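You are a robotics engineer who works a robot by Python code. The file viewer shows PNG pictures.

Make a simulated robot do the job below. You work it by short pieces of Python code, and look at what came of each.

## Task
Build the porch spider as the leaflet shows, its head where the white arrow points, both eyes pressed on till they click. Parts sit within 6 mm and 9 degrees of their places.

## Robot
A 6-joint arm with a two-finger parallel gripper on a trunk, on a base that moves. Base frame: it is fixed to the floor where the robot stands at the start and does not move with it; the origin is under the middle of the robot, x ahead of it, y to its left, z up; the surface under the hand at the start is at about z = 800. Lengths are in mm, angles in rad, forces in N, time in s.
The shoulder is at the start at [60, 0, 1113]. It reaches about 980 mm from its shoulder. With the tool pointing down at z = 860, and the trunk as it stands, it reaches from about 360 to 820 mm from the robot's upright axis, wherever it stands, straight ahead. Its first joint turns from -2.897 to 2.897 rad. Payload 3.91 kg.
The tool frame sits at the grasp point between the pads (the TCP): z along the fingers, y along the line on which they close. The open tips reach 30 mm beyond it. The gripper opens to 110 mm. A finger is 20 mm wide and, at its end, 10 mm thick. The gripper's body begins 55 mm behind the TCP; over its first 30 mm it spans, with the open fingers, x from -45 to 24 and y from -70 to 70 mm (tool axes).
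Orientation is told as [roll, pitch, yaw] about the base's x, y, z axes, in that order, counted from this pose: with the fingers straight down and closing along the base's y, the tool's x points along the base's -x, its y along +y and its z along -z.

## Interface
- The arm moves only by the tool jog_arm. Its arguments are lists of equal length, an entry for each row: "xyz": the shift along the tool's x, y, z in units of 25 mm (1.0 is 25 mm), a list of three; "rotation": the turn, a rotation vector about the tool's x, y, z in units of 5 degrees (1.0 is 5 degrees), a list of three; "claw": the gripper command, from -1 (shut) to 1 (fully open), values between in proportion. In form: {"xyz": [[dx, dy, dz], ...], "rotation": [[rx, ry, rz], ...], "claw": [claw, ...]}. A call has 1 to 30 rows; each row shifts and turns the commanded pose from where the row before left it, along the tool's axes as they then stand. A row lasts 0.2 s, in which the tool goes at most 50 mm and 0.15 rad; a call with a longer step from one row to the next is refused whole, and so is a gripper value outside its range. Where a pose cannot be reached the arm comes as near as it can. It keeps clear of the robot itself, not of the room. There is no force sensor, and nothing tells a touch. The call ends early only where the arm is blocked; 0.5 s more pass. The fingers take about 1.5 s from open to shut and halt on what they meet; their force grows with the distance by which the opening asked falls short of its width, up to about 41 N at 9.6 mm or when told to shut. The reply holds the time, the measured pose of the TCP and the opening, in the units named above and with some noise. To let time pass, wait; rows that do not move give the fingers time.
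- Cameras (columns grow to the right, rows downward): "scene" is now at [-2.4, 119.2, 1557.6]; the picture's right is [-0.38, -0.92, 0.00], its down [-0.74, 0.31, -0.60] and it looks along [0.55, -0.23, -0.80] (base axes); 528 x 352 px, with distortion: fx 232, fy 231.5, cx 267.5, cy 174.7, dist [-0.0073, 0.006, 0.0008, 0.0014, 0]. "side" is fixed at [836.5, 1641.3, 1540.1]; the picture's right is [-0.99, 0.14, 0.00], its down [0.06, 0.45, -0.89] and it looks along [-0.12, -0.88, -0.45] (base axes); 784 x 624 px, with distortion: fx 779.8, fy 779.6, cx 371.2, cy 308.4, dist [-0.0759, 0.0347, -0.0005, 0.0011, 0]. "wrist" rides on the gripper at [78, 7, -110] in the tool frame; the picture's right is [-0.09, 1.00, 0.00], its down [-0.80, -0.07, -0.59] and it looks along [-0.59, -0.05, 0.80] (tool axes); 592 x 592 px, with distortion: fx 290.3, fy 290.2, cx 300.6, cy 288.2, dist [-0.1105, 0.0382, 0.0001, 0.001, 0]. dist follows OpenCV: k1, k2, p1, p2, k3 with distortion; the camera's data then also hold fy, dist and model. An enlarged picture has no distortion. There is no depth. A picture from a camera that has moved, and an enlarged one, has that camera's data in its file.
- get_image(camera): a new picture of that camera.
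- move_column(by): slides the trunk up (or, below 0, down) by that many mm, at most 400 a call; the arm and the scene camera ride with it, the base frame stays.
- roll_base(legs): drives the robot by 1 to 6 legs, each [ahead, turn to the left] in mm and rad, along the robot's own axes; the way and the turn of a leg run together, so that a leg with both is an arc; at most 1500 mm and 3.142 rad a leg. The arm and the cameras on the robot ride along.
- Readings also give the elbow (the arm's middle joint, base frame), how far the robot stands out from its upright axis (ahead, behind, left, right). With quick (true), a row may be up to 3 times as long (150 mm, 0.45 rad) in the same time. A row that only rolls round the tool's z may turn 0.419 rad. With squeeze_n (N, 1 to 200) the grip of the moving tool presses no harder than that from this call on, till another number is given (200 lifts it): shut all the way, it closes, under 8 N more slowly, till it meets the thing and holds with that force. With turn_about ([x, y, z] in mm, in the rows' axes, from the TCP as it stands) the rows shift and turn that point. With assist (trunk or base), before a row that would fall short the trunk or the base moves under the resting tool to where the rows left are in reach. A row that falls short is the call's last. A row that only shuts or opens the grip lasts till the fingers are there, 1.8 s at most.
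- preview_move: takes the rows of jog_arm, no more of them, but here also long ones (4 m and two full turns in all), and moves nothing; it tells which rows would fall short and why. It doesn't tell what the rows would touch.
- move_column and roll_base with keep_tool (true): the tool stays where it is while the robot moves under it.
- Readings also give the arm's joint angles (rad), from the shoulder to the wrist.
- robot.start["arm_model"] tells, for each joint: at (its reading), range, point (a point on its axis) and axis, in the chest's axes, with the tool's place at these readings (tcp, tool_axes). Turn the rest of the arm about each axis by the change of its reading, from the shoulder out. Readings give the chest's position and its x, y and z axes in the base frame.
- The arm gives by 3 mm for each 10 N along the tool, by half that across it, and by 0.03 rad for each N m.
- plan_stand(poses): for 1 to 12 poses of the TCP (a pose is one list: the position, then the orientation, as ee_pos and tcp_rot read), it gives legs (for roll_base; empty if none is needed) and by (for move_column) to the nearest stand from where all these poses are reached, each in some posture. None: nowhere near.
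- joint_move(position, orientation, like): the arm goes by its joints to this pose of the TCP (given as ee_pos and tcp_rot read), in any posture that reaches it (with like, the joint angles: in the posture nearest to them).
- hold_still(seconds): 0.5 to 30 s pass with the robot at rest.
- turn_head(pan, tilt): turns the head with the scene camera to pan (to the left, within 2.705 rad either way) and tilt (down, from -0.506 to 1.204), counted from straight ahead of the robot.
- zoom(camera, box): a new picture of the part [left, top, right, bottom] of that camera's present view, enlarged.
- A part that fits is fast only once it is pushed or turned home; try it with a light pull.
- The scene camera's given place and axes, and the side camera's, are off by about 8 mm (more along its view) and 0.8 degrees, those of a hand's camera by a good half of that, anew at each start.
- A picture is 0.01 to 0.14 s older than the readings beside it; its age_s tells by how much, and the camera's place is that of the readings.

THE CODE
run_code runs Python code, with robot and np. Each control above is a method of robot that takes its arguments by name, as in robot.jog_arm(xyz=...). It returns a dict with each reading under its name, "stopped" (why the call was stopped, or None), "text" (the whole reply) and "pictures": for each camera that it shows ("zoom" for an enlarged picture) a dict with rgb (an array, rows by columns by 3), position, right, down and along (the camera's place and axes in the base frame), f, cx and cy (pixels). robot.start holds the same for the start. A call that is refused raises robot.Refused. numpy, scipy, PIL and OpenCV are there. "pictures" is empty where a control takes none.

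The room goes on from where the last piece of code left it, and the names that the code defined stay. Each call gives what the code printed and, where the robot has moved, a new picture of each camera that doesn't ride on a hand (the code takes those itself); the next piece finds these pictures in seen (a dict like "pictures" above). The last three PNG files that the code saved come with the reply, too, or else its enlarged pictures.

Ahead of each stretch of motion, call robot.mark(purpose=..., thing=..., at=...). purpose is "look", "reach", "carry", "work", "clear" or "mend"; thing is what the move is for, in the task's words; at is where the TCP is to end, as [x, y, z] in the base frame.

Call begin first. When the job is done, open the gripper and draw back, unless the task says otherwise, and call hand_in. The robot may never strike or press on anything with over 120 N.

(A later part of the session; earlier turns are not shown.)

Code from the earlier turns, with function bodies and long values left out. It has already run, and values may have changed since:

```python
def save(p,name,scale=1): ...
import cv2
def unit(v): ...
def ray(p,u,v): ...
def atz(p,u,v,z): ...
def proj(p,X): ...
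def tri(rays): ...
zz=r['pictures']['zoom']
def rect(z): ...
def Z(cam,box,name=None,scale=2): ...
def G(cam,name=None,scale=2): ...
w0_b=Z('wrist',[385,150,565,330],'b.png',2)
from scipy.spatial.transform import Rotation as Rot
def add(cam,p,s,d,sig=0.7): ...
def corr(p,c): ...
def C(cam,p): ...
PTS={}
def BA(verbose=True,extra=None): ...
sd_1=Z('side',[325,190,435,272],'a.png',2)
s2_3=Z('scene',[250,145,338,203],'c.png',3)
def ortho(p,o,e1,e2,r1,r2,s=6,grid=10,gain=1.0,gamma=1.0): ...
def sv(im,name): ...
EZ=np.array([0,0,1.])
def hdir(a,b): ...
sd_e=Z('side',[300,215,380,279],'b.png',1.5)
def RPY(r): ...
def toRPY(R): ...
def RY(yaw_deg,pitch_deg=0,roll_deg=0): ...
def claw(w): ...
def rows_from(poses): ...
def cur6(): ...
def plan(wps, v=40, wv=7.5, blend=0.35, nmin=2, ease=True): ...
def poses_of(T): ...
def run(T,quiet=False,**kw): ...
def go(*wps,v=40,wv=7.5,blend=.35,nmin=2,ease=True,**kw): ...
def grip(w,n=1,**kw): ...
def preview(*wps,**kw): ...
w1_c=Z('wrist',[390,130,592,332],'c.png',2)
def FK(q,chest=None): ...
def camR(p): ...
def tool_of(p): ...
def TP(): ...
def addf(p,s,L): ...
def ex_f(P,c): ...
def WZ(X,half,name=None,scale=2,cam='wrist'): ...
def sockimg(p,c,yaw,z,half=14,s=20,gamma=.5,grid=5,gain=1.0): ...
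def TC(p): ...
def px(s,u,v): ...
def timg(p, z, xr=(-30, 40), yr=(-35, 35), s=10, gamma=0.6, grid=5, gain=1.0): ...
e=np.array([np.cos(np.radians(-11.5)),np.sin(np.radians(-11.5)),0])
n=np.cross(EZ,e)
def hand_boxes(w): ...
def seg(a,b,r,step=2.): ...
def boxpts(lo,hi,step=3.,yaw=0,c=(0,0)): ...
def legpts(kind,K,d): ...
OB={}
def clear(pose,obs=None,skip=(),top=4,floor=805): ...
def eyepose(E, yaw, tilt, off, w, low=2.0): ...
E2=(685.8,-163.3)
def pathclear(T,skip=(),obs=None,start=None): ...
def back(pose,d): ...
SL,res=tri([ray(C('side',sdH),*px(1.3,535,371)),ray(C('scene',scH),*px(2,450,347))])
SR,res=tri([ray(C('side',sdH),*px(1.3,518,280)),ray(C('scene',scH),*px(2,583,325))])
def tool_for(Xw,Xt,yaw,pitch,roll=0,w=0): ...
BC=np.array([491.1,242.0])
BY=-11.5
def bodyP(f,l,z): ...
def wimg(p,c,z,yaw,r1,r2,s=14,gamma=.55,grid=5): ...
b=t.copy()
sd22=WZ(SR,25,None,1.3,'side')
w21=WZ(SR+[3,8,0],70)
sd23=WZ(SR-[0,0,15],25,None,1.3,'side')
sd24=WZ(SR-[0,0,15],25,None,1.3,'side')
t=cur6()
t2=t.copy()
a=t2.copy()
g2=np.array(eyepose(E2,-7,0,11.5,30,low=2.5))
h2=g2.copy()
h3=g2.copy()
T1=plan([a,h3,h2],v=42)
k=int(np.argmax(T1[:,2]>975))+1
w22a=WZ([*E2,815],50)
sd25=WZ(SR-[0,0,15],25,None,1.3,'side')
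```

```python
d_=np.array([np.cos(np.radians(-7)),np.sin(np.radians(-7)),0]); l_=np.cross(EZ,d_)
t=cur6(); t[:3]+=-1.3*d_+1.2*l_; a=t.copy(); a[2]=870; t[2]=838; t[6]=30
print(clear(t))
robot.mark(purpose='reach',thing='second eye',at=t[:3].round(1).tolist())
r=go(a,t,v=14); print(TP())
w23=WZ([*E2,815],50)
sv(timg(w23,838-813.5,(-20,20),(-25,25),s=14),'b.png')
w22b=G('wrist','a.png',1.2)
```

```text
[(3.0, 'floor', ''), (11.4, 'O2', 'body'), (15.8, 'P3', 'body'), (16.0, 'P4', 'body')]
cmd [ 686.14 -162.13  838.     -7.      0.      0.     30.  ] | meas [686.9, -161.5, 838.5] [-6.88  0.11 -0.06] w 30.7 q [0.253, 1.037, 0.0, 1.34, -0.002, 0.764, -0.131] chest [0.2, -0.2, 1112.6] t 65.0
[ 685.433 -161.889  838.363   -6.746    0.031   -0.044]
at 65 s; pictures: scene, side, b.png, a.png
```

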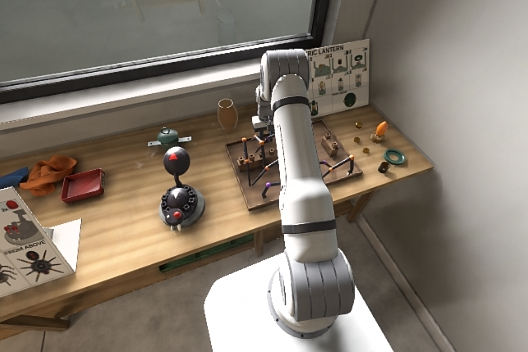

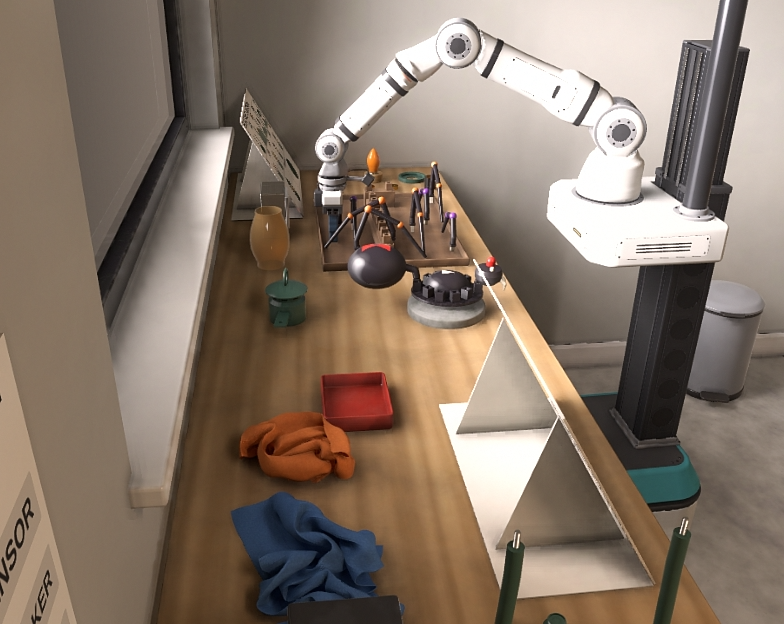

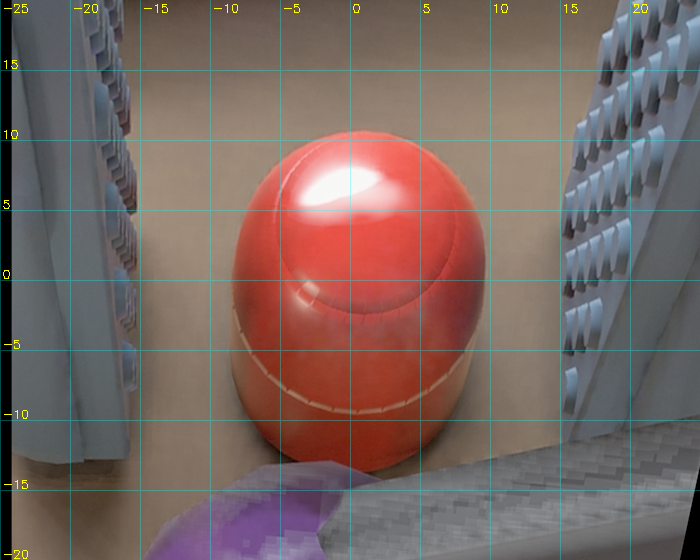

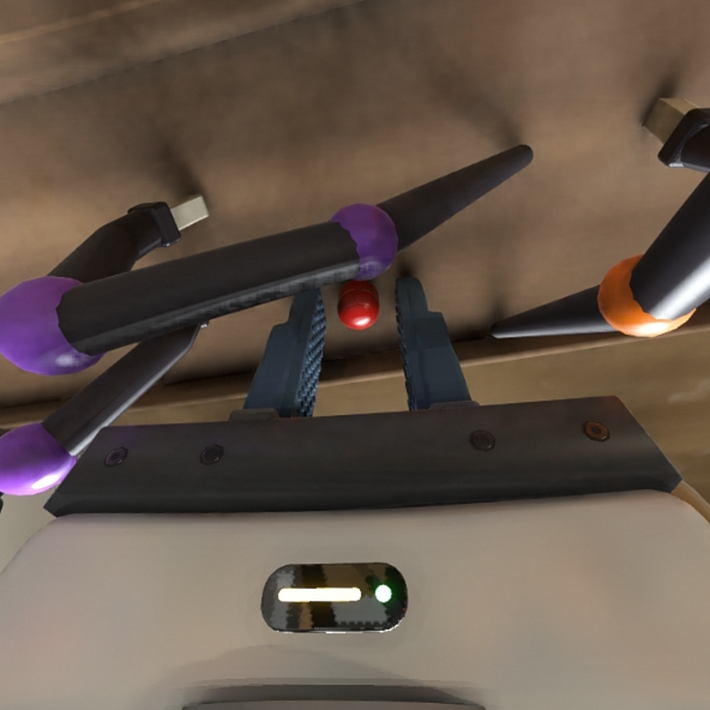

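```python
r=grip(0)
w24=WZ([*E2,815],50)
eyeT=np.array([0.5,0,33.2])
hov=tool_for(SL+[0,0,7],eyeT,78.5,0,-2.5); hov[:3]+=[1.2,-0.5,0]; print(hov,RY(78.5,0,-2.5)@[0,0,-1])
up=cur6(); up[2]=1000; top=hov.copy(); top[2]=1010
T=plan([up,top,hov],v=40); print(pathclear(T))
robot.mark(purpose='carry',thing='second eye',at=hov[:3].round(1).tolist())
r=run(T); print(TP())
w25=WZ(SL+[0,0,5],50)
sd26=WZ(SL,25,None,1.3,'side')
a=wimg(C('wrist',w25),SL,900.8,78.5,(-18,18),(-14,26),s=18)
b=ortho(C('side',sd26),SL*[1,1,0],e,EZ,(-18,18),(890,930),s=18,gamma=.7,grid=5)
sv(np.hstack([a,b]),'a.png')
sv(np.hstack([timg(x,24.7,(-20,20),(-15,15),s=16) for x in (w24,w25)]),'b.png')
```

```text
cmd [ 686.14 -162.13  838.     -7.      0.      0.      0.  ] | meas [687.0, -161.5, 838.2] [-6.88  0.11 -0.06] w 16.6 q [0.253, 1.038, 0.0, 1.34, -0.002, 0.764, -0.131] chest [0.2, -0.2, 1112.6] t 65.7
[409.028 272.708 947.516  78.5     0.     -2.5     0.   ] [-0.043  0.009  0.999]
[(8.8, 'floor', ''), (13.3, 'O2', 'body'), (16.3, 'P3', 'body'), (16.4, 'P4', 'body'), (19.6, 'head', 'tip+'), (20.2, 'wallF', 'tip+')]
cmd [409.03 272.71 947.52  78.5    0.    -2.5    0.  ] | meas [408.2, 273.3, 947.5] [78.61 -0.29 -2.58] w 16.6 q [-0.681, 0.473, 0.0, 2.138, -0.07, 0.499, -0.632] chest [-0.0, -0.2, 1112.6] t 70.1
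[407.78  273.586 947.257  78.694  -0.224  -2.632]
at 70 s; pictures: scene, side, a.png, b.png
```

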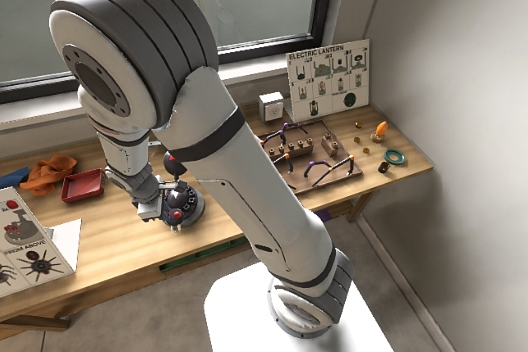

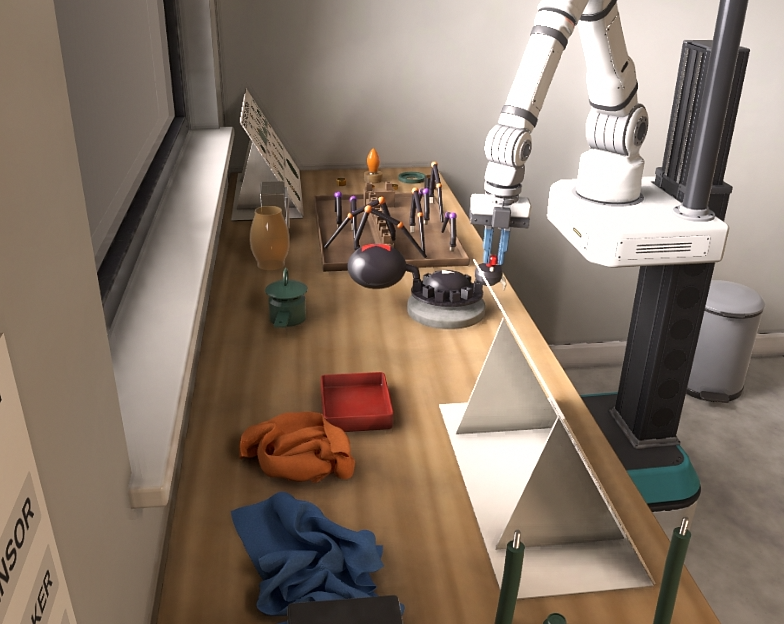

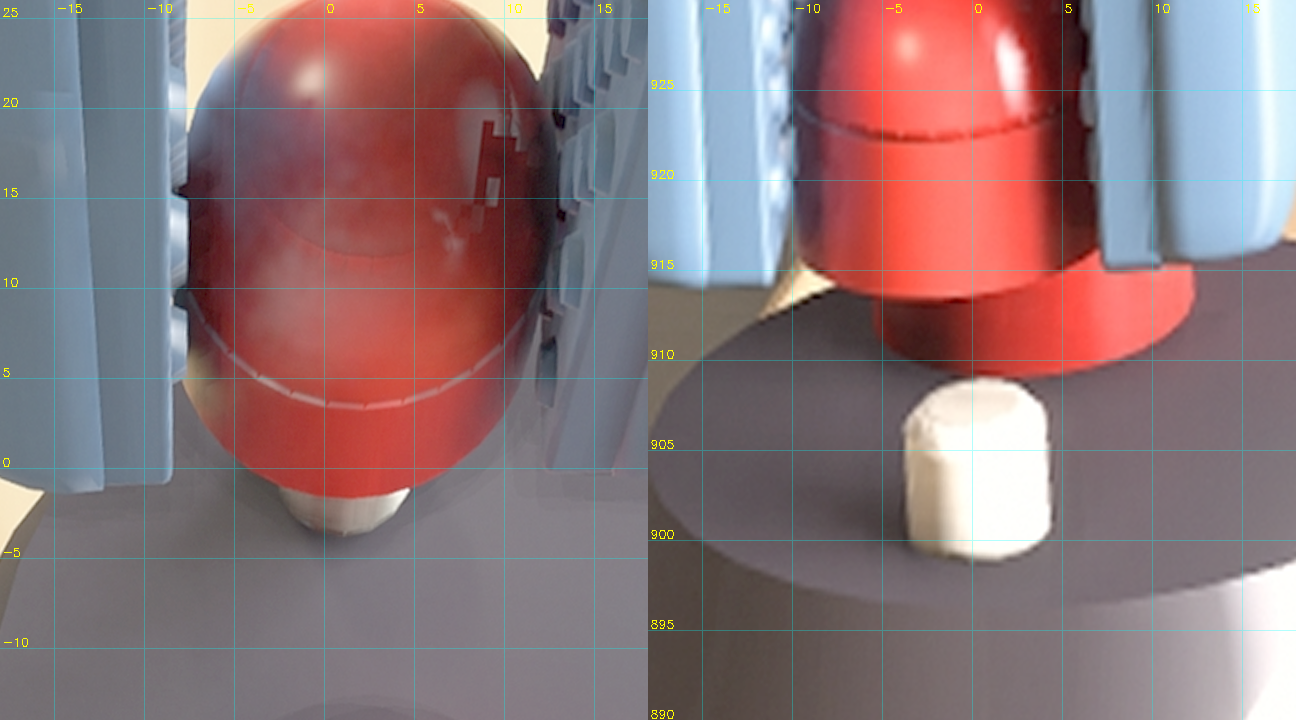

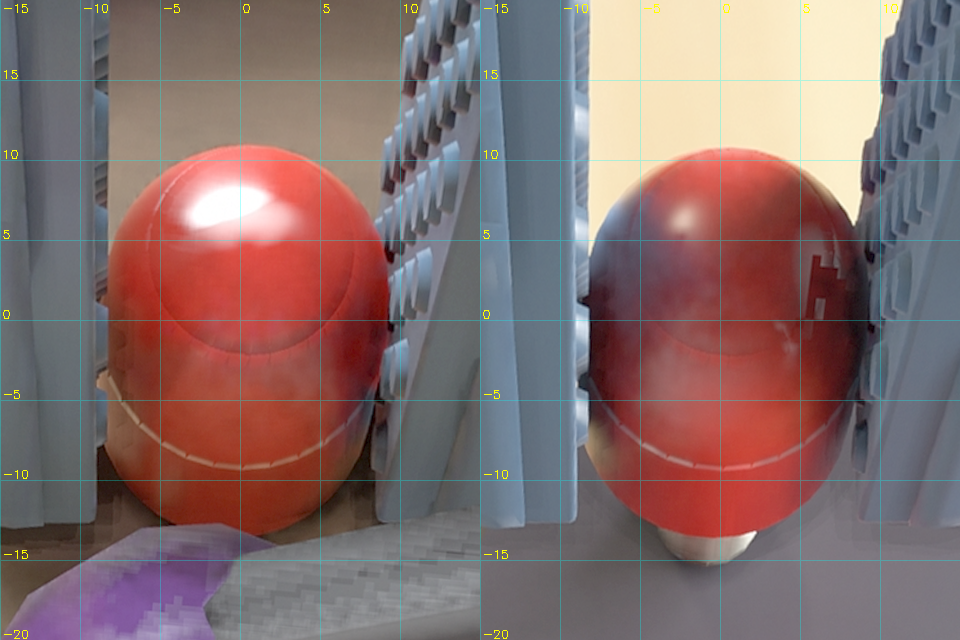

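```python
def rimsolve(wp,sp,eye_w,stud_w,eye_s,stud_s):
    # lateral (n) offset and height of the eye's bottom relative to the stud's base, from the near rims in two views
    cw=C('wrist',wp)['position']-SL*[1,1,0]; cs=C('side',sp)['position']-SL*[1,1,0]
    L=-(cw@n)+stud_w+4; Hc=cw[2]-900.8; s_=(cs[2]-905)/(cs@n); d=0
    for i in range(20):
        h=(eye_s-stud_s)+s_*(5+d); d=(L+eye_w-stud_w-4)*(Hc-h)/Hc-L+9
    return d,h
d,h=rimsolve(w25,sd26,-1.65,-3.7,913.5,898.9); print(d,h)
t=cur6(); t[:3]+=1.25*e-d*n; a=t.copy(); a[2]-=5; t[2]-=h-6.5-0.3
robot.mark(purpose='work',thing='second eye',at=[409,273.5,930])
r=go(a,t,v=4)
w26=WZ(SL+[0,0,5],50)
sd27=WZ(SL,25,None,1.3,'side')
a=wimg(C('wrist',w26),SL,900.8,78.5,(-18,18),(-26,14),s=18)
b=ortho(C('side',sd27),SL*[1,1,0],e,EZ,(-18,18),(890,930),s=18,gamma=.7,grid=5)
sv(np.hstack([a,b]),'a.png')
```

```text
-1.1817747195870112 16.311177159777696
cmd [410.49 273.62 938.    78.5    0.    -2.5    0.  ] | meas [409.2, 274.4, 937.8] [78.61 -0.17 -2.58] w 16.6 q [-0.681, 0.497, 0.0, 2.133, -0.072, 0.482, -0.628] chest [0.1, -0.0, 1112.6] t 71.2
at 71 s; pictures: scene, side, a.png
```

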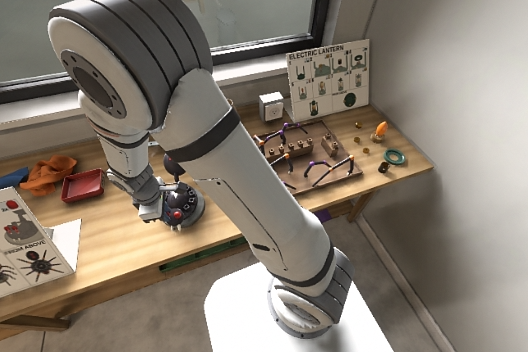

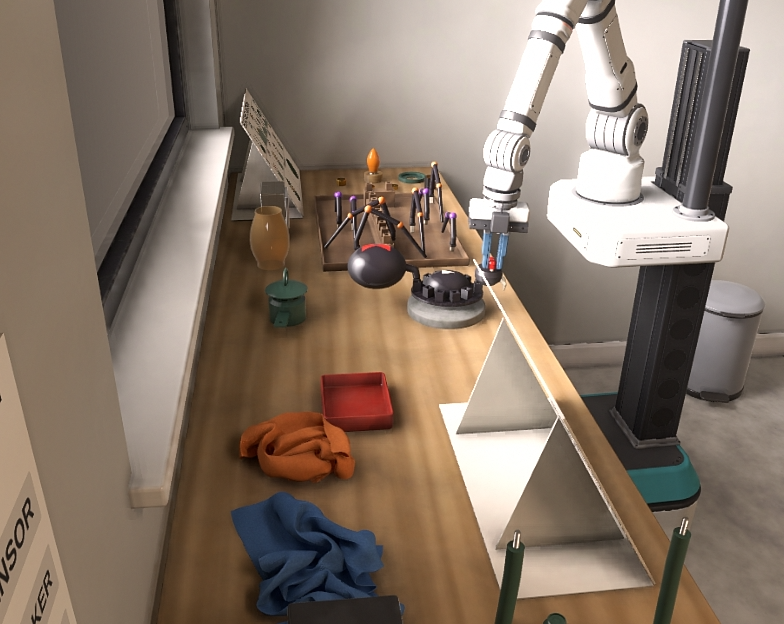

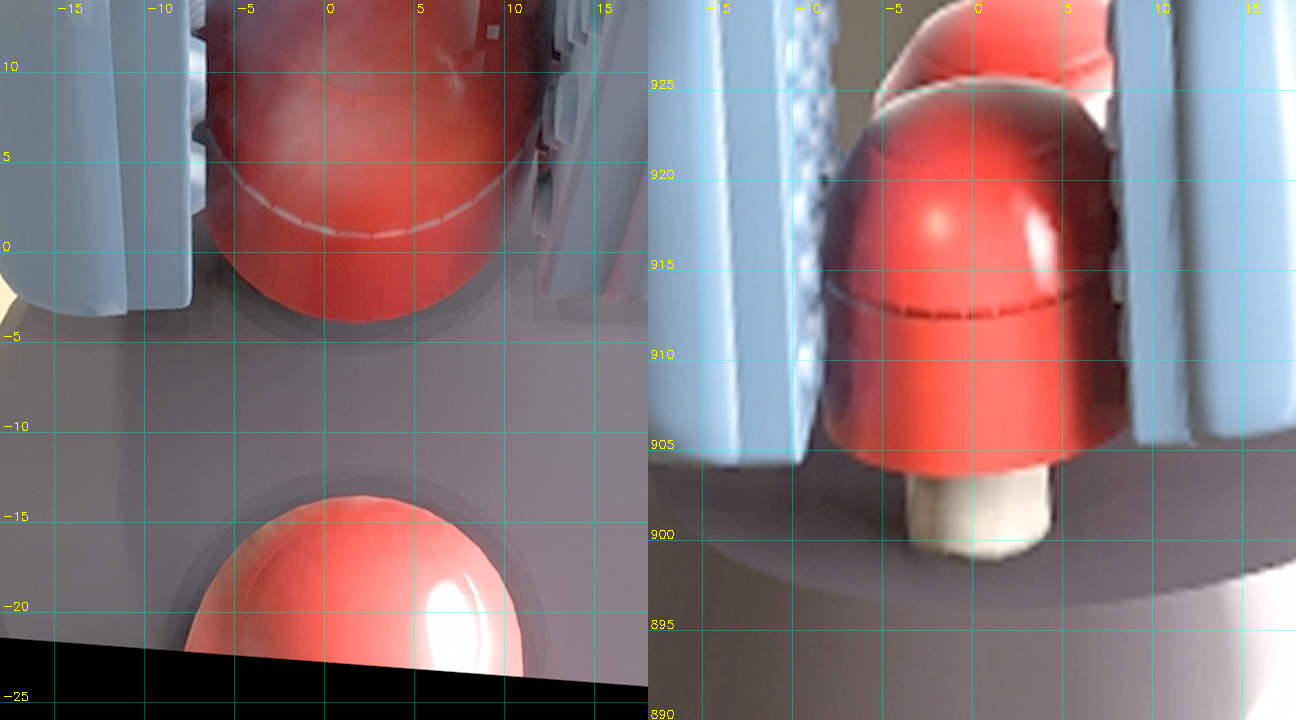

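```python
t=cur6(); t[:3]+=-0.3*e; a=t.copy(); a[2]-=1; t[2]=928.5; t[:3]+=0.2*e
r=go(a,t,v=3)
sd28=WZ(SL-[0,0,15],25,None,1.3,'side')
sv(ortho(C('side',sd28),SL*[1,1,0],e,EZ,(-25,40),(860,930),s=12,gamma=.7,grid=5),'a.png')
```

```text
cmd [410.39 273.64 928.5   78.5    0.    -2.5    0.  ] | meas [408.6, 274.8, 931.3] [78.61 -0.17 -2.58] w 16.6 q [-0.681, 0.513, 0.0, 2.133, -0.075, 0.466, -0.625] chest [-0.4, -0.3, 1112.7] t 72.3
at 72 s; pictures: scene, side, a.png
```

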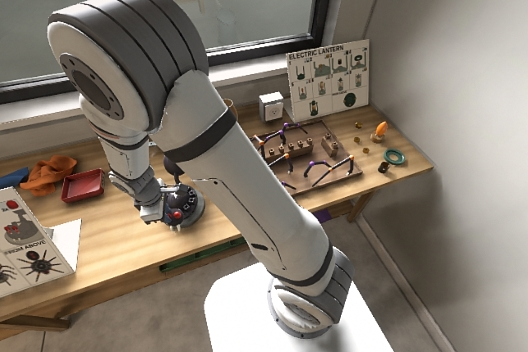

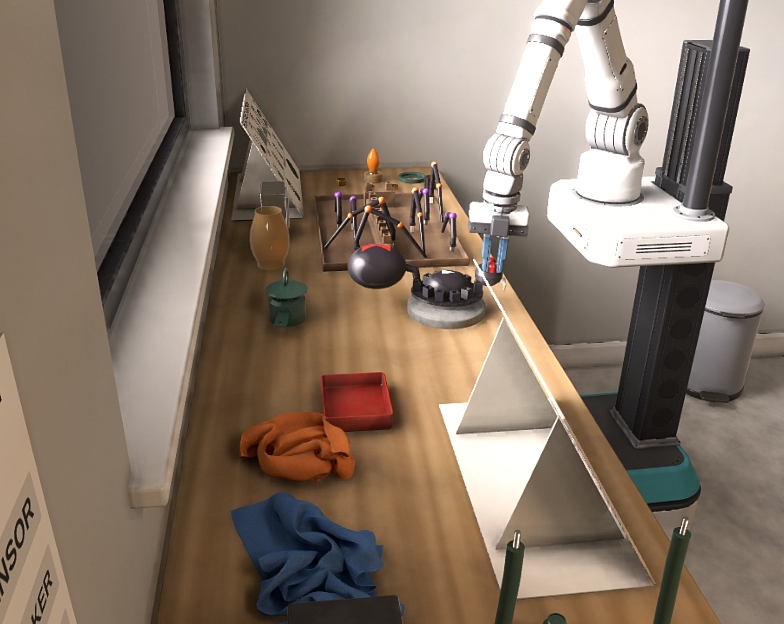

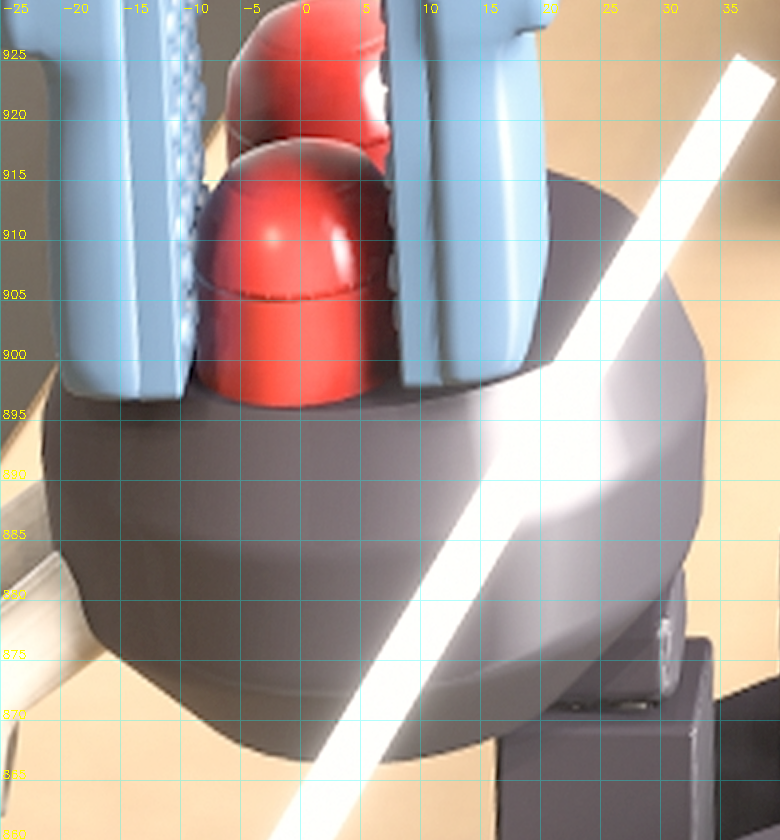

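```python
t=cur6(); t[2]=924.7
r=go(t,v=3)
sd28=WZ(SL-[0,0,15],25,None,1.3,'side')
t[2]=935
r=go(t,v=5)
sd29=WZ(SL-[0,0,15],25,None,1.3,'side')
sv(np.hstack([ortho(C('side',x),SL*[1,1,0],e,EZ,(-25,40),(860,930),s=11,gamma=.7,grid=5) for x in (sd28,sd29)]),'a.png')
```

```text
cmd [410.39 273.64 924.7   78.5    0.    -2.5    0.  ] | meas [408.2, 275.1, 930.9] [78.61 -0.17 -2.75] w 16.6 q [-0.682, 0.515, 0.0, 2.135, -0.082, 0.463, -0.616] chest [-0.2, -0.4, 1113.4] t 73.0
cmd [410.39 273.64 935.    78.5    0.    -2.5    0.  ] | meas [409.9, 274.9, 933.9] [78.5  -0.17 -2.46] w 16.6 q [-0.679, 0.504, 0.0, 2.135, -0.068, 0.473, -0.632] chest [0.1, 0.7, 1113.8] t 74.2
at 74 s; pictures: scene, side, a.png
```

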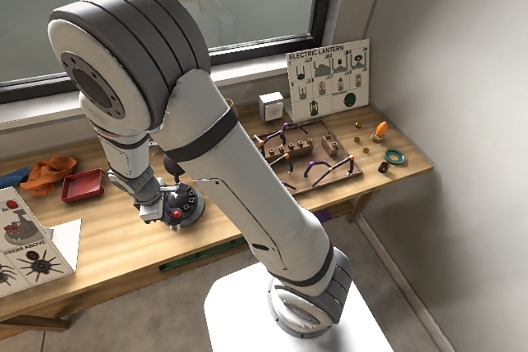

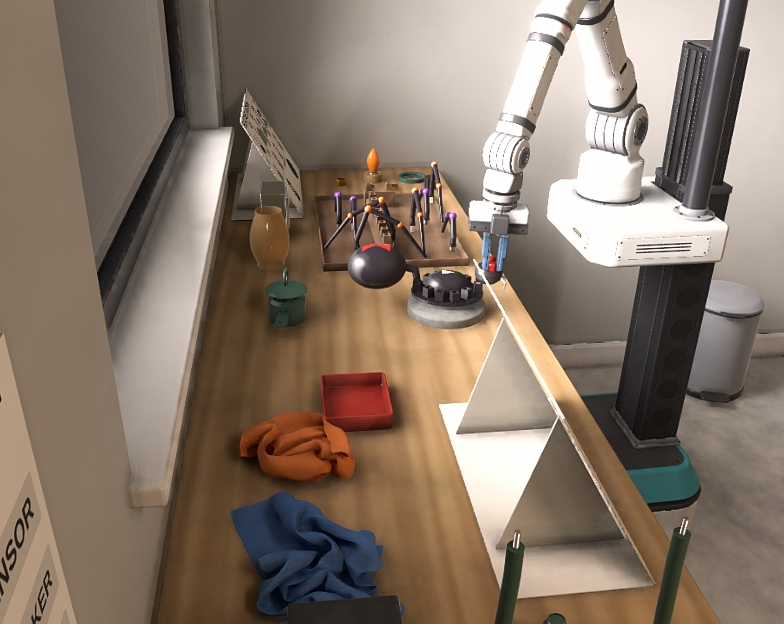

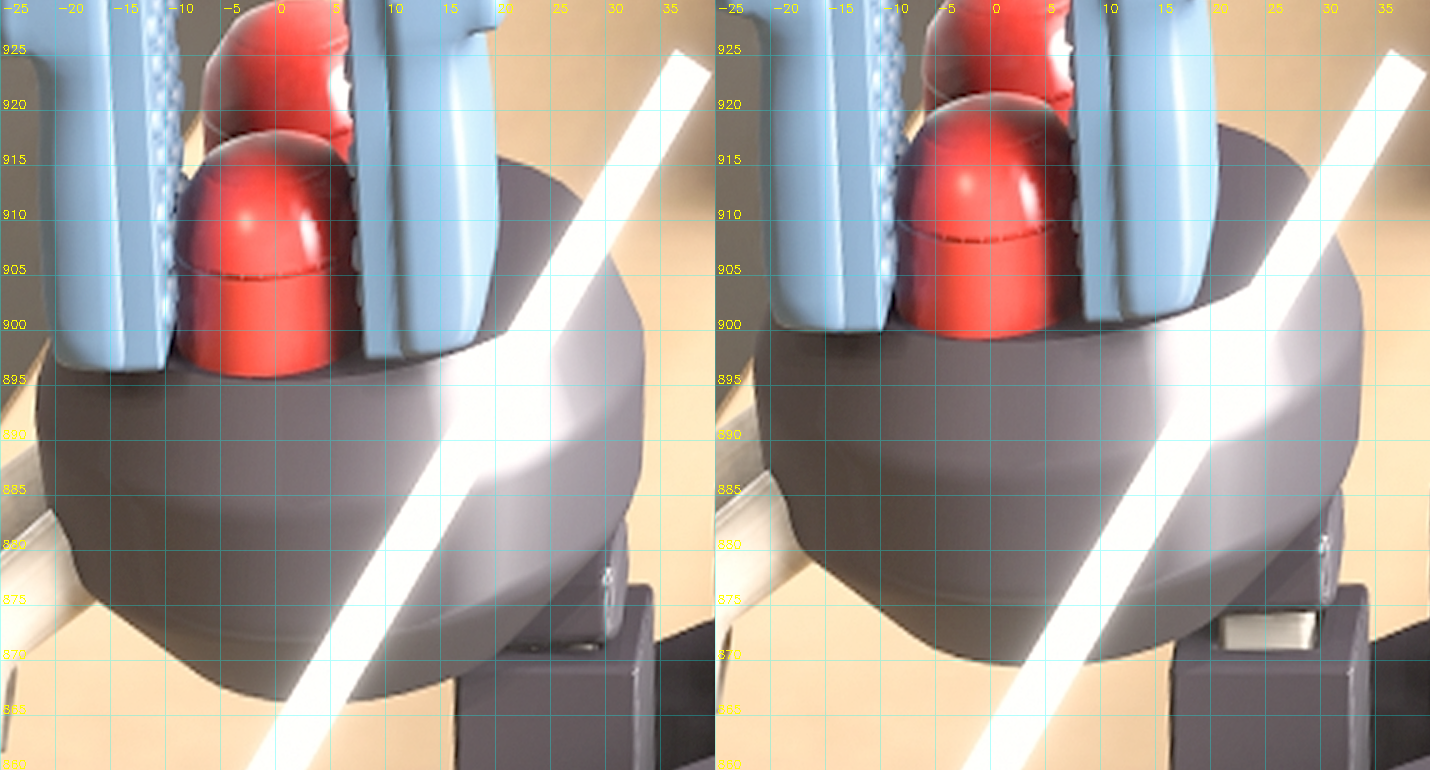

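```python
def legplane(L):
    K=PTS[L+'k']; d=hdir(K,PTS.get(L+'f',PTS.get(L+'a'))); return K,d
def pegview(L,cam,pic,s=16,r1=(-40,0),r2=(800,850)):
    K,d=legplane(L); m=np.cross(EZ,d); p=C(cam,pic)
    sg=np.sign((p['position']-K)@m)
    return ortho(p,K*[1,1,0]+4*sg*m,d,EZ,r1,r2,s=s,gamma=.6,grid=5)
sv(np.hstack([pegview('O1','side',sd_1,r1=(-38,-8)),pegview('O1','side',sd_e,r1=(-38,-8)),pegview('O3','scene',s2_3,r1=(-38,-8))]),'a.png')
sv(np.hstack([pegview('P1','wrist',w0_b,r1=(-25,5)),pegview('P4','wrist',w1_c,r1=(-25,5)),pegview('P1','scene',s2_3,r1=(-25,5))]),'b.png')
for L in ['O1','O2','O3','O4','P1','P2','P3','P4']:
    K,d=legplane(L); print(L,K.round(1),np.degrees(np.arctan2(d[1],d[0])).round(1),[((PTS[L+x]-K)@d).round(1) for x in 'af' if L+x in PTS],[(PTS[L+x]-K)[2].round(1) for x in 'af' if L+x in PTS])
```

```text
O1 [616.3 -43.3 925.3] 167.2 [np.float64(74.4), np.float64(135.6)] [np.float64(-36.2), np.float64(-114.1)]
O2 [576.7 -98.7 925.4] -1.6 [np.float64(74.8), np.float64(136.8)] [np.float64(-36.1), np.float64(-114.5)]
O3 [ 484.8 -158.9  925.3] 89.6 [np.float64(74.6), np.float64(135.9)] [np.float64(-36.2), np.float64(-113.9)]
O4 [ 391.7 -371.6  924.4] 88.5 [np.float64(74.8), np.float64(135.9)] [np.float64(-35.0), np.float64(-113.4)]
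P1 [411.4 -58.9 893.9] -91.3 [np.float64(55.6), np.float64(111.2)] [np.float64(-18.1), np.float64(-83.9)]
P2 [ 439.5 -242.2  893.6] -89.3 [np.float64(56.6)] [np.float64(-18.3)]
P3 [ 632.5 -204.7  893.9] 85.6 [np.float64(56.0), np.float64(111.2)] [np.float64(-17.9), np.float64(-83.1)]
P4 [ 665.9 -241.6  894.6] -90.7 [np.float64(110.9)] [np.float64(-85.2)]
at 74 s; pictures: a.png, b.png
```

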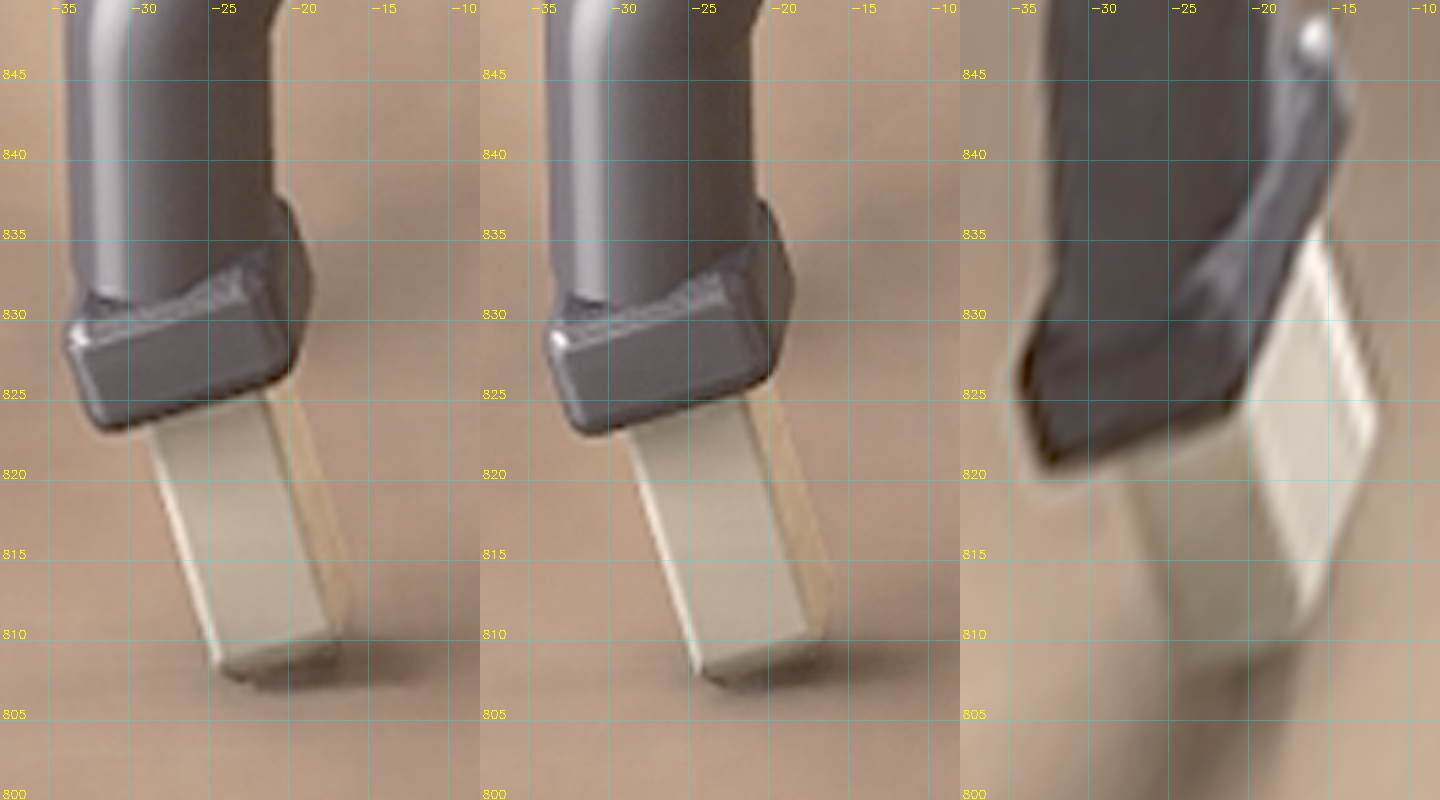

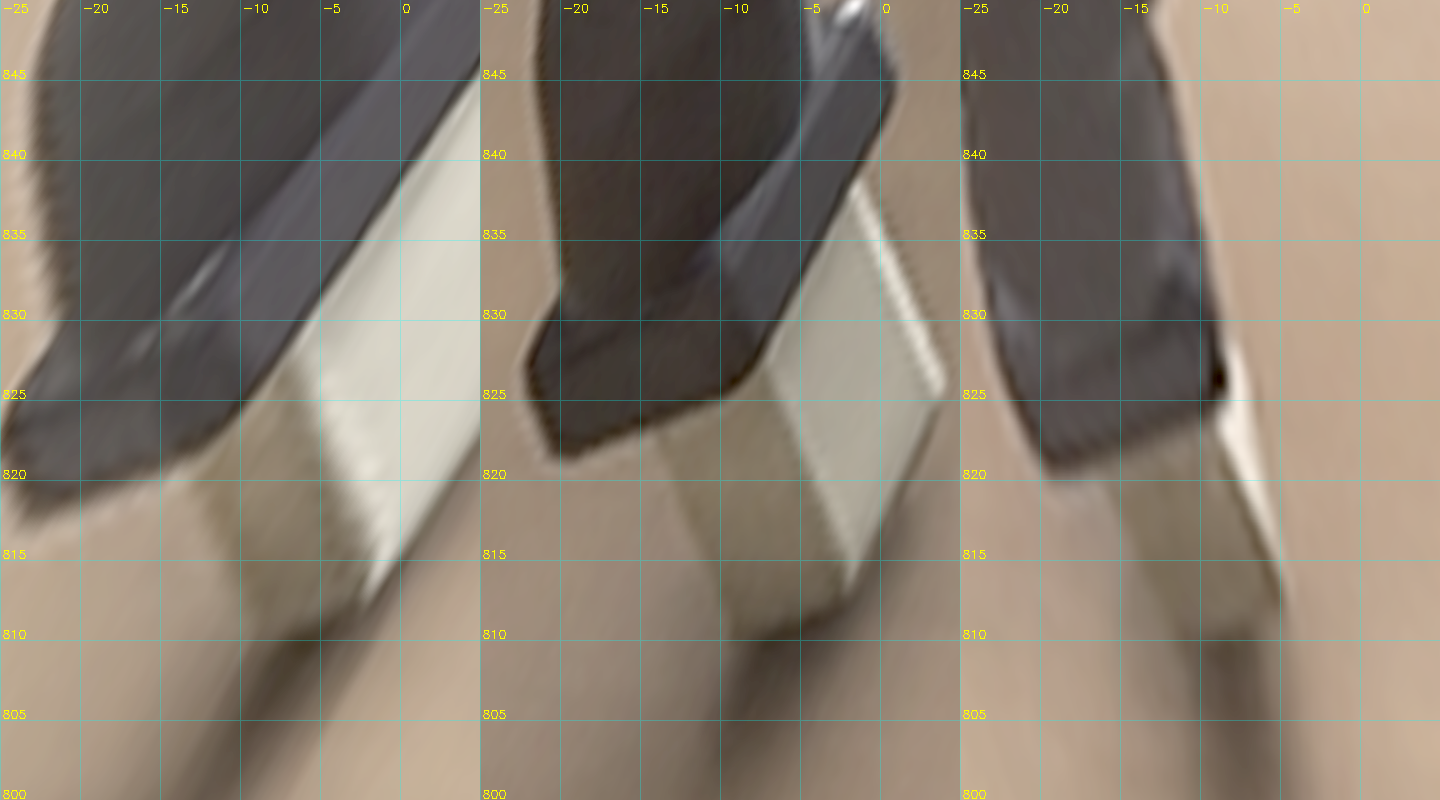

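```python
TILT={'O':16.6,'P':20.6}
COL={'O':(-25.7,-98.9),'P':(-12.5,-66.6)}
LEGT={'O':dict(tip=(-20.3,-117),col=(-25.7,-98.9),bend=(-27,-78.5),knee=(0,0),ank=(74.6,-36.1),foot=(135.9,-114)),
      'P':dict(tip=(-5.8,-84.4),col=(-12.5,-66.6),bend=(-17.5,-46),knee=(0,0),ank=(56,-18.1),foot=(111.1,-83.8))}
LM={}
for k in 'OP':
    Rl=Rot.from_euler('y',-TILT[k],degrees=True).as_matrix()
    LM[k]={n_:Rl.T@np.array([v[0]-COL[k][0],0,v[1]-COL[k][1]]) for n_,v in LEGT[k].items()}
    print(k,{a:b.round(1).tolist() for a,b in LM[k].items()})
def Rz(a): return Rot.from_euler('z',a,degrees=True).as_matrix()
def Ry(a): return Rot.from_euler('y',a,degrees=True).as_matrix()
def legframe_tray(kind,K,yaw):
    Rl=Rz(yaw)@Ry(-TILT[kind]); return np.array(K)-Rl@LM[kind]['knee'],Rl
def legcloud(kind,o,Rl):
    m=LM[kind]; f=lambda k:o+Rl@m[k]
    return np.vstack([seg(o+Rl@[0,0,-14],o,5),seg(o+Rl@[0,0,3],o+Rl@[0,0,3],8.5),seg(f('col'),f('bend'),6),seg(f('bend'),f('knee'),6),seg(f('knee'),f('knee'),8.3),seg(f('knee'),f('ank'),5.7),seg(f('ank'),f('ank'),7.2),seg(f('ank'),f('foot'),4.2)])
GR={'O':np.array([19.,0,54]),'P':np.array([13.,0,48])}
LEG={}
for L in ['O1','O2','O3','O4','P1','P2','P3','P4']:
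    K,d=legplane(L); LEG[L]=dict(K=K.copy(),yaw=float(np.degrees(np.arctan2(d[1],d[0]))))
    OB[L]=legcloud(L[0],*legframe_tray(L[0],K,LEG[L]['yaw']))
def grasp_pose(L,w=26,flip=False):
    o,Rl=legframe_tray(L[0],LEG[L]['K'],LEG[L]['yaw']); p=o+Rl@GR[L[0]]
    return np.array([*p,LEG[L]['yaw']-180,TILT[L[0]],0,w]) if flip else np.array([*p,LEG[L]['yaw'],-TILT[L[0]],0,w])
SANG={'L4':37.6,'L3':72.7,'L2':107.3,'L1':142.4}; SANG.update({'R'+k[1]:-v for k,v in list(SANG.items())})
ZS=867.2
def sock(S): a=BY+SANG[S]; return np.array([*BC,ZS])+47.3*np.array([np.cos(np.radians(a)),np.sin(np.radians(a)),0]),a
def seat_pose(L,S,w=0,flip=False):
    o,a=sock(S); p=o+[0,0,1.]+Rz(a)@GR[L[0]]
    return np.array([*p,a+180 if flip else a,0,0,w])
OB['eyes']=np.vstack([seg(SL,SL+[0,0,2],9.5),seg(SR,SR+[0,0,2],9.5)])
ORDER=[('O1','R1',True),('O2','R4',False),('O3','L4',False),('O4','L1',False),('P1','R2',False),('P2','R3',False),('P4','L3',False),('P3','L2',False)]
ob=dict(OB)
for L,S,fl in ORDER:
    g=grasp_pose(L,28,fl); own={L:ob.pop(L)}
    s_=seat_pose(L,S,20,fl)
    print(L,S,g.round(1),clear(g,ob,top=3),'own',clear(g,own,top=1),'\n    ',s_.round(1),clear(s_,ob,top=3))
    o,a=sock(S); ob['m'+S]=legcloud(L[0],o+[0,0,1],Rz(a))
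for L,S,fl in ORDER:
    g=grasp_pose(L,28,fl); s_=seat_pose(L,S,20,fl); s_[2]+=100
    print(L,robot.plan_stand(poses=[[*x[:3],*np.radians([x[5],x[4],x[3]])] for x in (g,s_)])['text'].replace('\n',' '))
p=C('scene',G('scene')); print('leaflet corners',[tri([ray(C('side',G('side')),*a),ray(C('scene',zz),*b)]) for a,b in [((475,260),(396,131))]])
```

```text
O {'tip': [0.0, 0.0, -18.9], 'col': [0.0, 0.0, 0.0], 'bend': [4.6, 0.0, 19.9], 'knee': [52.9, 0.0, 87.4], 'ank': [114.1, 0.0, 31.5], 'foot': [150.6, 0.0, -60.6]}
P {'tip': [0.0, 0.0, -19.0], 'col': [0.0, 0.0, 0.0], 'bend': [2.6, 0.0, 21.0], 'knee': [35.1, 0.0, 57.9], 'ank': [81.2, 0.0, 21.3], 'foot': [109.6, 0.0, -59.6]}
O1 R1 [638.6 -48.3 883.6 -12.8  16.6   0.   28. ] [(14.0, 'O2', 'fin-'), (25.0, 'rack', 'tip-'), (39.1, 'P3', 'tip-')] own [(8.0, 'O1', 'tip+')] 
     [431.6 212.8 922.2  26.1   0.    0.   20. ] [(1.4, 'head', 'tip+'), (10.7, 'eyes', 'fin+'), (25.6, 'dome', 'tip+')]
O2 R4 [553.8 -98.1 883.7  -1.6 -16.6   0.   28. ] [(2.5, 'rack', 'tip+'), (20.8, 'O3', 'body'), (46.8, 'floor', '')] own [(8.0, 'O2', 'tip-')] 
     [534.5 191.9 922.2 -49.1   0.    0.   20. ] [(12.3, 'abd', 'tip+'), (25.6, 'dome', 'tip+'), (66.5, 'mR1', 'tip-')]
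O3 L4 [ 484.6 -181.8  883.6   89.6  -16.6    0.    28. ] [(33.7, 'P2', 'body'), (46.7, 'floor', ''), (50.2, 'rack', 'tip-')] own [(8.0, 'O3', 'tip-')] 
     [550.6 271.2 922.2  26.1   0.    0.   20. ] [(12.3, 'abd', 'tip-'), (25.6, 'dome', 'tip-'), (40.0, 'mR4', 'body')]
O4 L1 [ 391.1 -394.5  882.6   88.5  -16.6    0.    28. ] [(45.8, 'floor', ''), (49.5, 'P2', 'tip-'), (84.6, 'holder', 'fin-')] own [(8.0, 'O4', 'tip+')] 
     [447.7 292.1 922.2 130.9   0.    0.   20. ] [(1.5, 'head', 'tip+'), (11.4, 'eyes', 'fin+'), (25.6, 'dome', 'tip+')]
P1 R2 [411.7 -41.7 876.8 -91.3 -20.6   0.   28. ] [(39.8, 'floor', ''), (66.1, 'wallL', 'tip+'), (84.7, 'mR1', 'cam')] own [(8.0, 'P1', 'tip+')] 
     [ 462.1  189.2  916.2 -118.8    0.     0.    20. ] [(5.6, 'mR1', 'tip-'), (21.0, 'dome', 'tip-'), (31.8, 'mR4', 'body')]
P2 R3 [ 439.3 -225.   876.5  -89.3  -20.6    0.    28. ] [(39.6, 'floor', ''), (83.5, 'rack', 'body'), (131.9, 'P3', 'body')] own [(8.0, 'P2', 'tip+')] 
     [497.2 182.  916.2 -84.2   0.    0.   20. ] [(5.1, 'mR2', 'tip-'), (5.6, 'mR4', 'tip+'), (21.0, 'dome', 'tip+')]
P4 L3 [ 666.1 -224.4  877.5  -90.7  -20.6    0.    28. ] [(-3.9, 'P3', 'fin-'), (37.0, 'wallF', 'tip+'), (40.5, 'floor', '')] own [(8.0, 'P4', 'tip-')] 
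     [520.1 294.8 916.2  61.2   0.    0.   20. ] [(5.6, 'mL4', 'tip-'), (21.0, 'dome', 'tip-'), (31.8, 'mL1', 'body')]
P3 L2 [ 631.2 -221.9  876.8   85.6  -20.6    0.    28. ] [(19.8, 'rack', 'tip+'), (39.8, 'floor', ''), (66.3, 'wallF', 'tip-')] own [(8.0, 'P3', 'tip+')] 
     [485.  302.  916.2  95.8   0.    0.   20. ] [(5.1, 'mL3', 'tip-'), (5.6, 'mL1', 'tip+'), (21.0, 'dome', 'tip+')]
O1 legs: [[75.0, 0.0]] by: 0.0
O2 legs: [] by: 0.0
O3 legs: [] by: 0.0
O4 legs: [] by: 0.0
P1 legs: [] by: 0.0
P2 legs: [] by: 0.0
P4 legs: [] by: 0.0
P3 legs: [[75.0, 0.0]] by: 0.0
leaflet corners [(array([ 536.353,  581.428, 1067.176]), [2.4007368071177644, 2.400736807117866])]
at 74 s; pictures: scene, side
```

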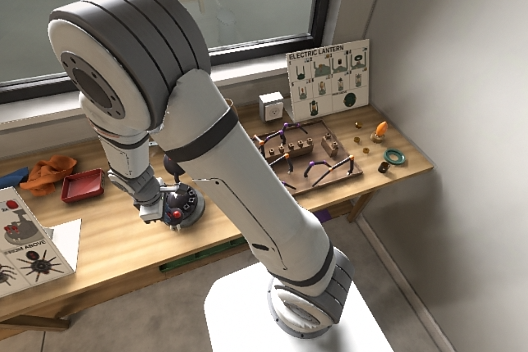

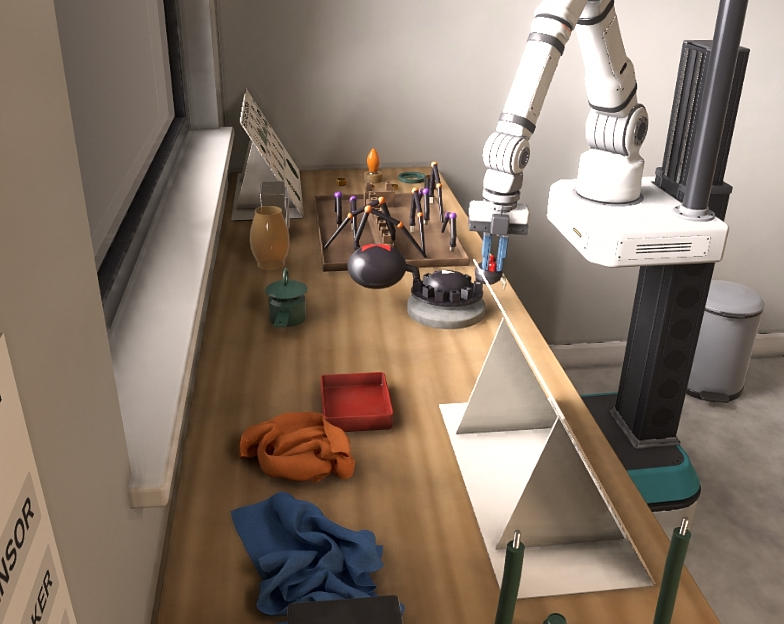

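```python
GRL={L:(np.array([23.,0,60]) if L[0]=='O' else np.array([13.,0,48])) for L in LEG}; GRL['O2']=np.array([33.,0,75])
def grasp_pose(L,w=26,flip=False):
    o,Rl=legframe_tray(L[0],LEG[L]['K'],LEG[L]['yaw']); p=o+Rl@GRL[L]
    return np.array([*p,LEG[L]['yaw']-180,TILT[L[0]],0,w]) if flip else np.array([*p,LEG[L]['yaw'],-TILT[L[0]],0,w])
def seat_pose(L,S,w=0,flip=False):
    o,a=sock(S); p=o+[0,0,1.]+Rz(a)@GRL[L]
    return np.array([*p,a+180 if flip else a,0,0,w])
OB['head']=np.array([[*bodyP(-81.5+r_*np.cos(a_),r_*np.sin(a_),z_),1] for a_ in np.linspace(0,6.28,70) for z_,r_ in ((877,26.5),(883,26.5),(889,26.5),(893,25.5),(897,24.5),(900,23.5))])
def wires(p,kind,o,Rl,img=None,scale=1,col=(0,255,0)):
    im=cv2.resize((255*(p['rgb']/255.)**.65).astype(np.uint8),None,fx=scale,fy=scale,interpolation=cv2.INTER_CUBIC) if img is None else img
    P=lambda X:tuple(int(round(v*16)) for v in ((proj(p,o+Rl@np.array(X,float))[0]+.5)*scale-.5))
    def line(a,b): cv2.line(im,P(a),P(b),col,1,cv2.LINE_AA,4)
    for h,z in ((4,-17.5),(7,0.8)):
        c=[(h,h,z),(h,-h,z),(-h,-h,z),(-h,h,z)]
        for i in range(4): line(c[i],c[(i+1)%4])
    m=LM[kind]
    for s_ in (-6,6):
        for a,b in (('col','bend'),('bend','knee')): line(m[a]+[0,s_,0],m[b]+[0,s_,0])
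    for k,r_ in (('knee',8),('ank',6.8),('foot',3)):
        X=o+Rl@m[k]; d=unit(X-p['position']); u=unit(np.cross(d,[0.1,0.2,1])); v=np.cross(d,u)
        pts=np.array([X+r_*(np.cos(a)*u+np.sin(a)*v) for a in np.linspace(0,6.283,40)])
        cv2.polylines(im,[np.round(((proj(p,pts)+.5)*scale-.5)*16).astype(np.int32)],True,col,1,cv2.LINE_AA,4)
    return im
t=cur6(); t[2]=929.8
t2=t.copy(); t2[6]=25
r=run([t,t,t2],quiet=True)
robot.mark(purpose='clear',thing='second eye',at=[410,274,1000])
g=grasp_pose('O1',28,True); hv=back(g,45); h2=back(g,130)
a=t2.copy(); a[2]=1005
T1=plan([a,h2,hv],v=42); print(pathclear(T1))
print(robot.preview_move(**rows_from(poses_of(np.vstack([T1,g]))))['text'])
k=int(np.argmax(T1[:,2]>975))+1
r=run(T1[:k],quiet=True)
robot.mark(purpose='reach',thing='first orange leg',at=hv[:3].round(1).tolist())
r=run(T1[k:]); print(TP())
o,Rl=legframe_tray('O',LEG['O1']['K'],LEG['O1']['yaw'])
w27=G('wrist'); sv(wires(C('wrist',w27),'O',o,Rl,scale=2),'a.png')
sd30=WZ([420,255,890],30,'b.png',1.2,'side')
```

```text
[(0.8, 'eyes', 'tip+'), (3.9, 'head', 'tip+'), (10.2, 'O1', 'tip-'), (21.2, 'O2', 'tip-'), (38.3, 'dome', 'tip-'), (53.9, 'rack', 'tip-')]
every row is in reach
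cmd [649.1  -50.72 933.64 -12.77  16.6    0.    28.  ] | meas [648.3, -51.3, 934.2] [-12.72  16.56   0.11] w 27.6 q [0.099, 0.899, 0.0, 1.347, 0.04, 1.183, 0.101] chest [0.3, 0.6, 1113.8] t 79.6
[647.96  -50.79  933.274 -12.557  16.605   0.187]
at 80 s; pictures: scene, side, a.png, b.png
```

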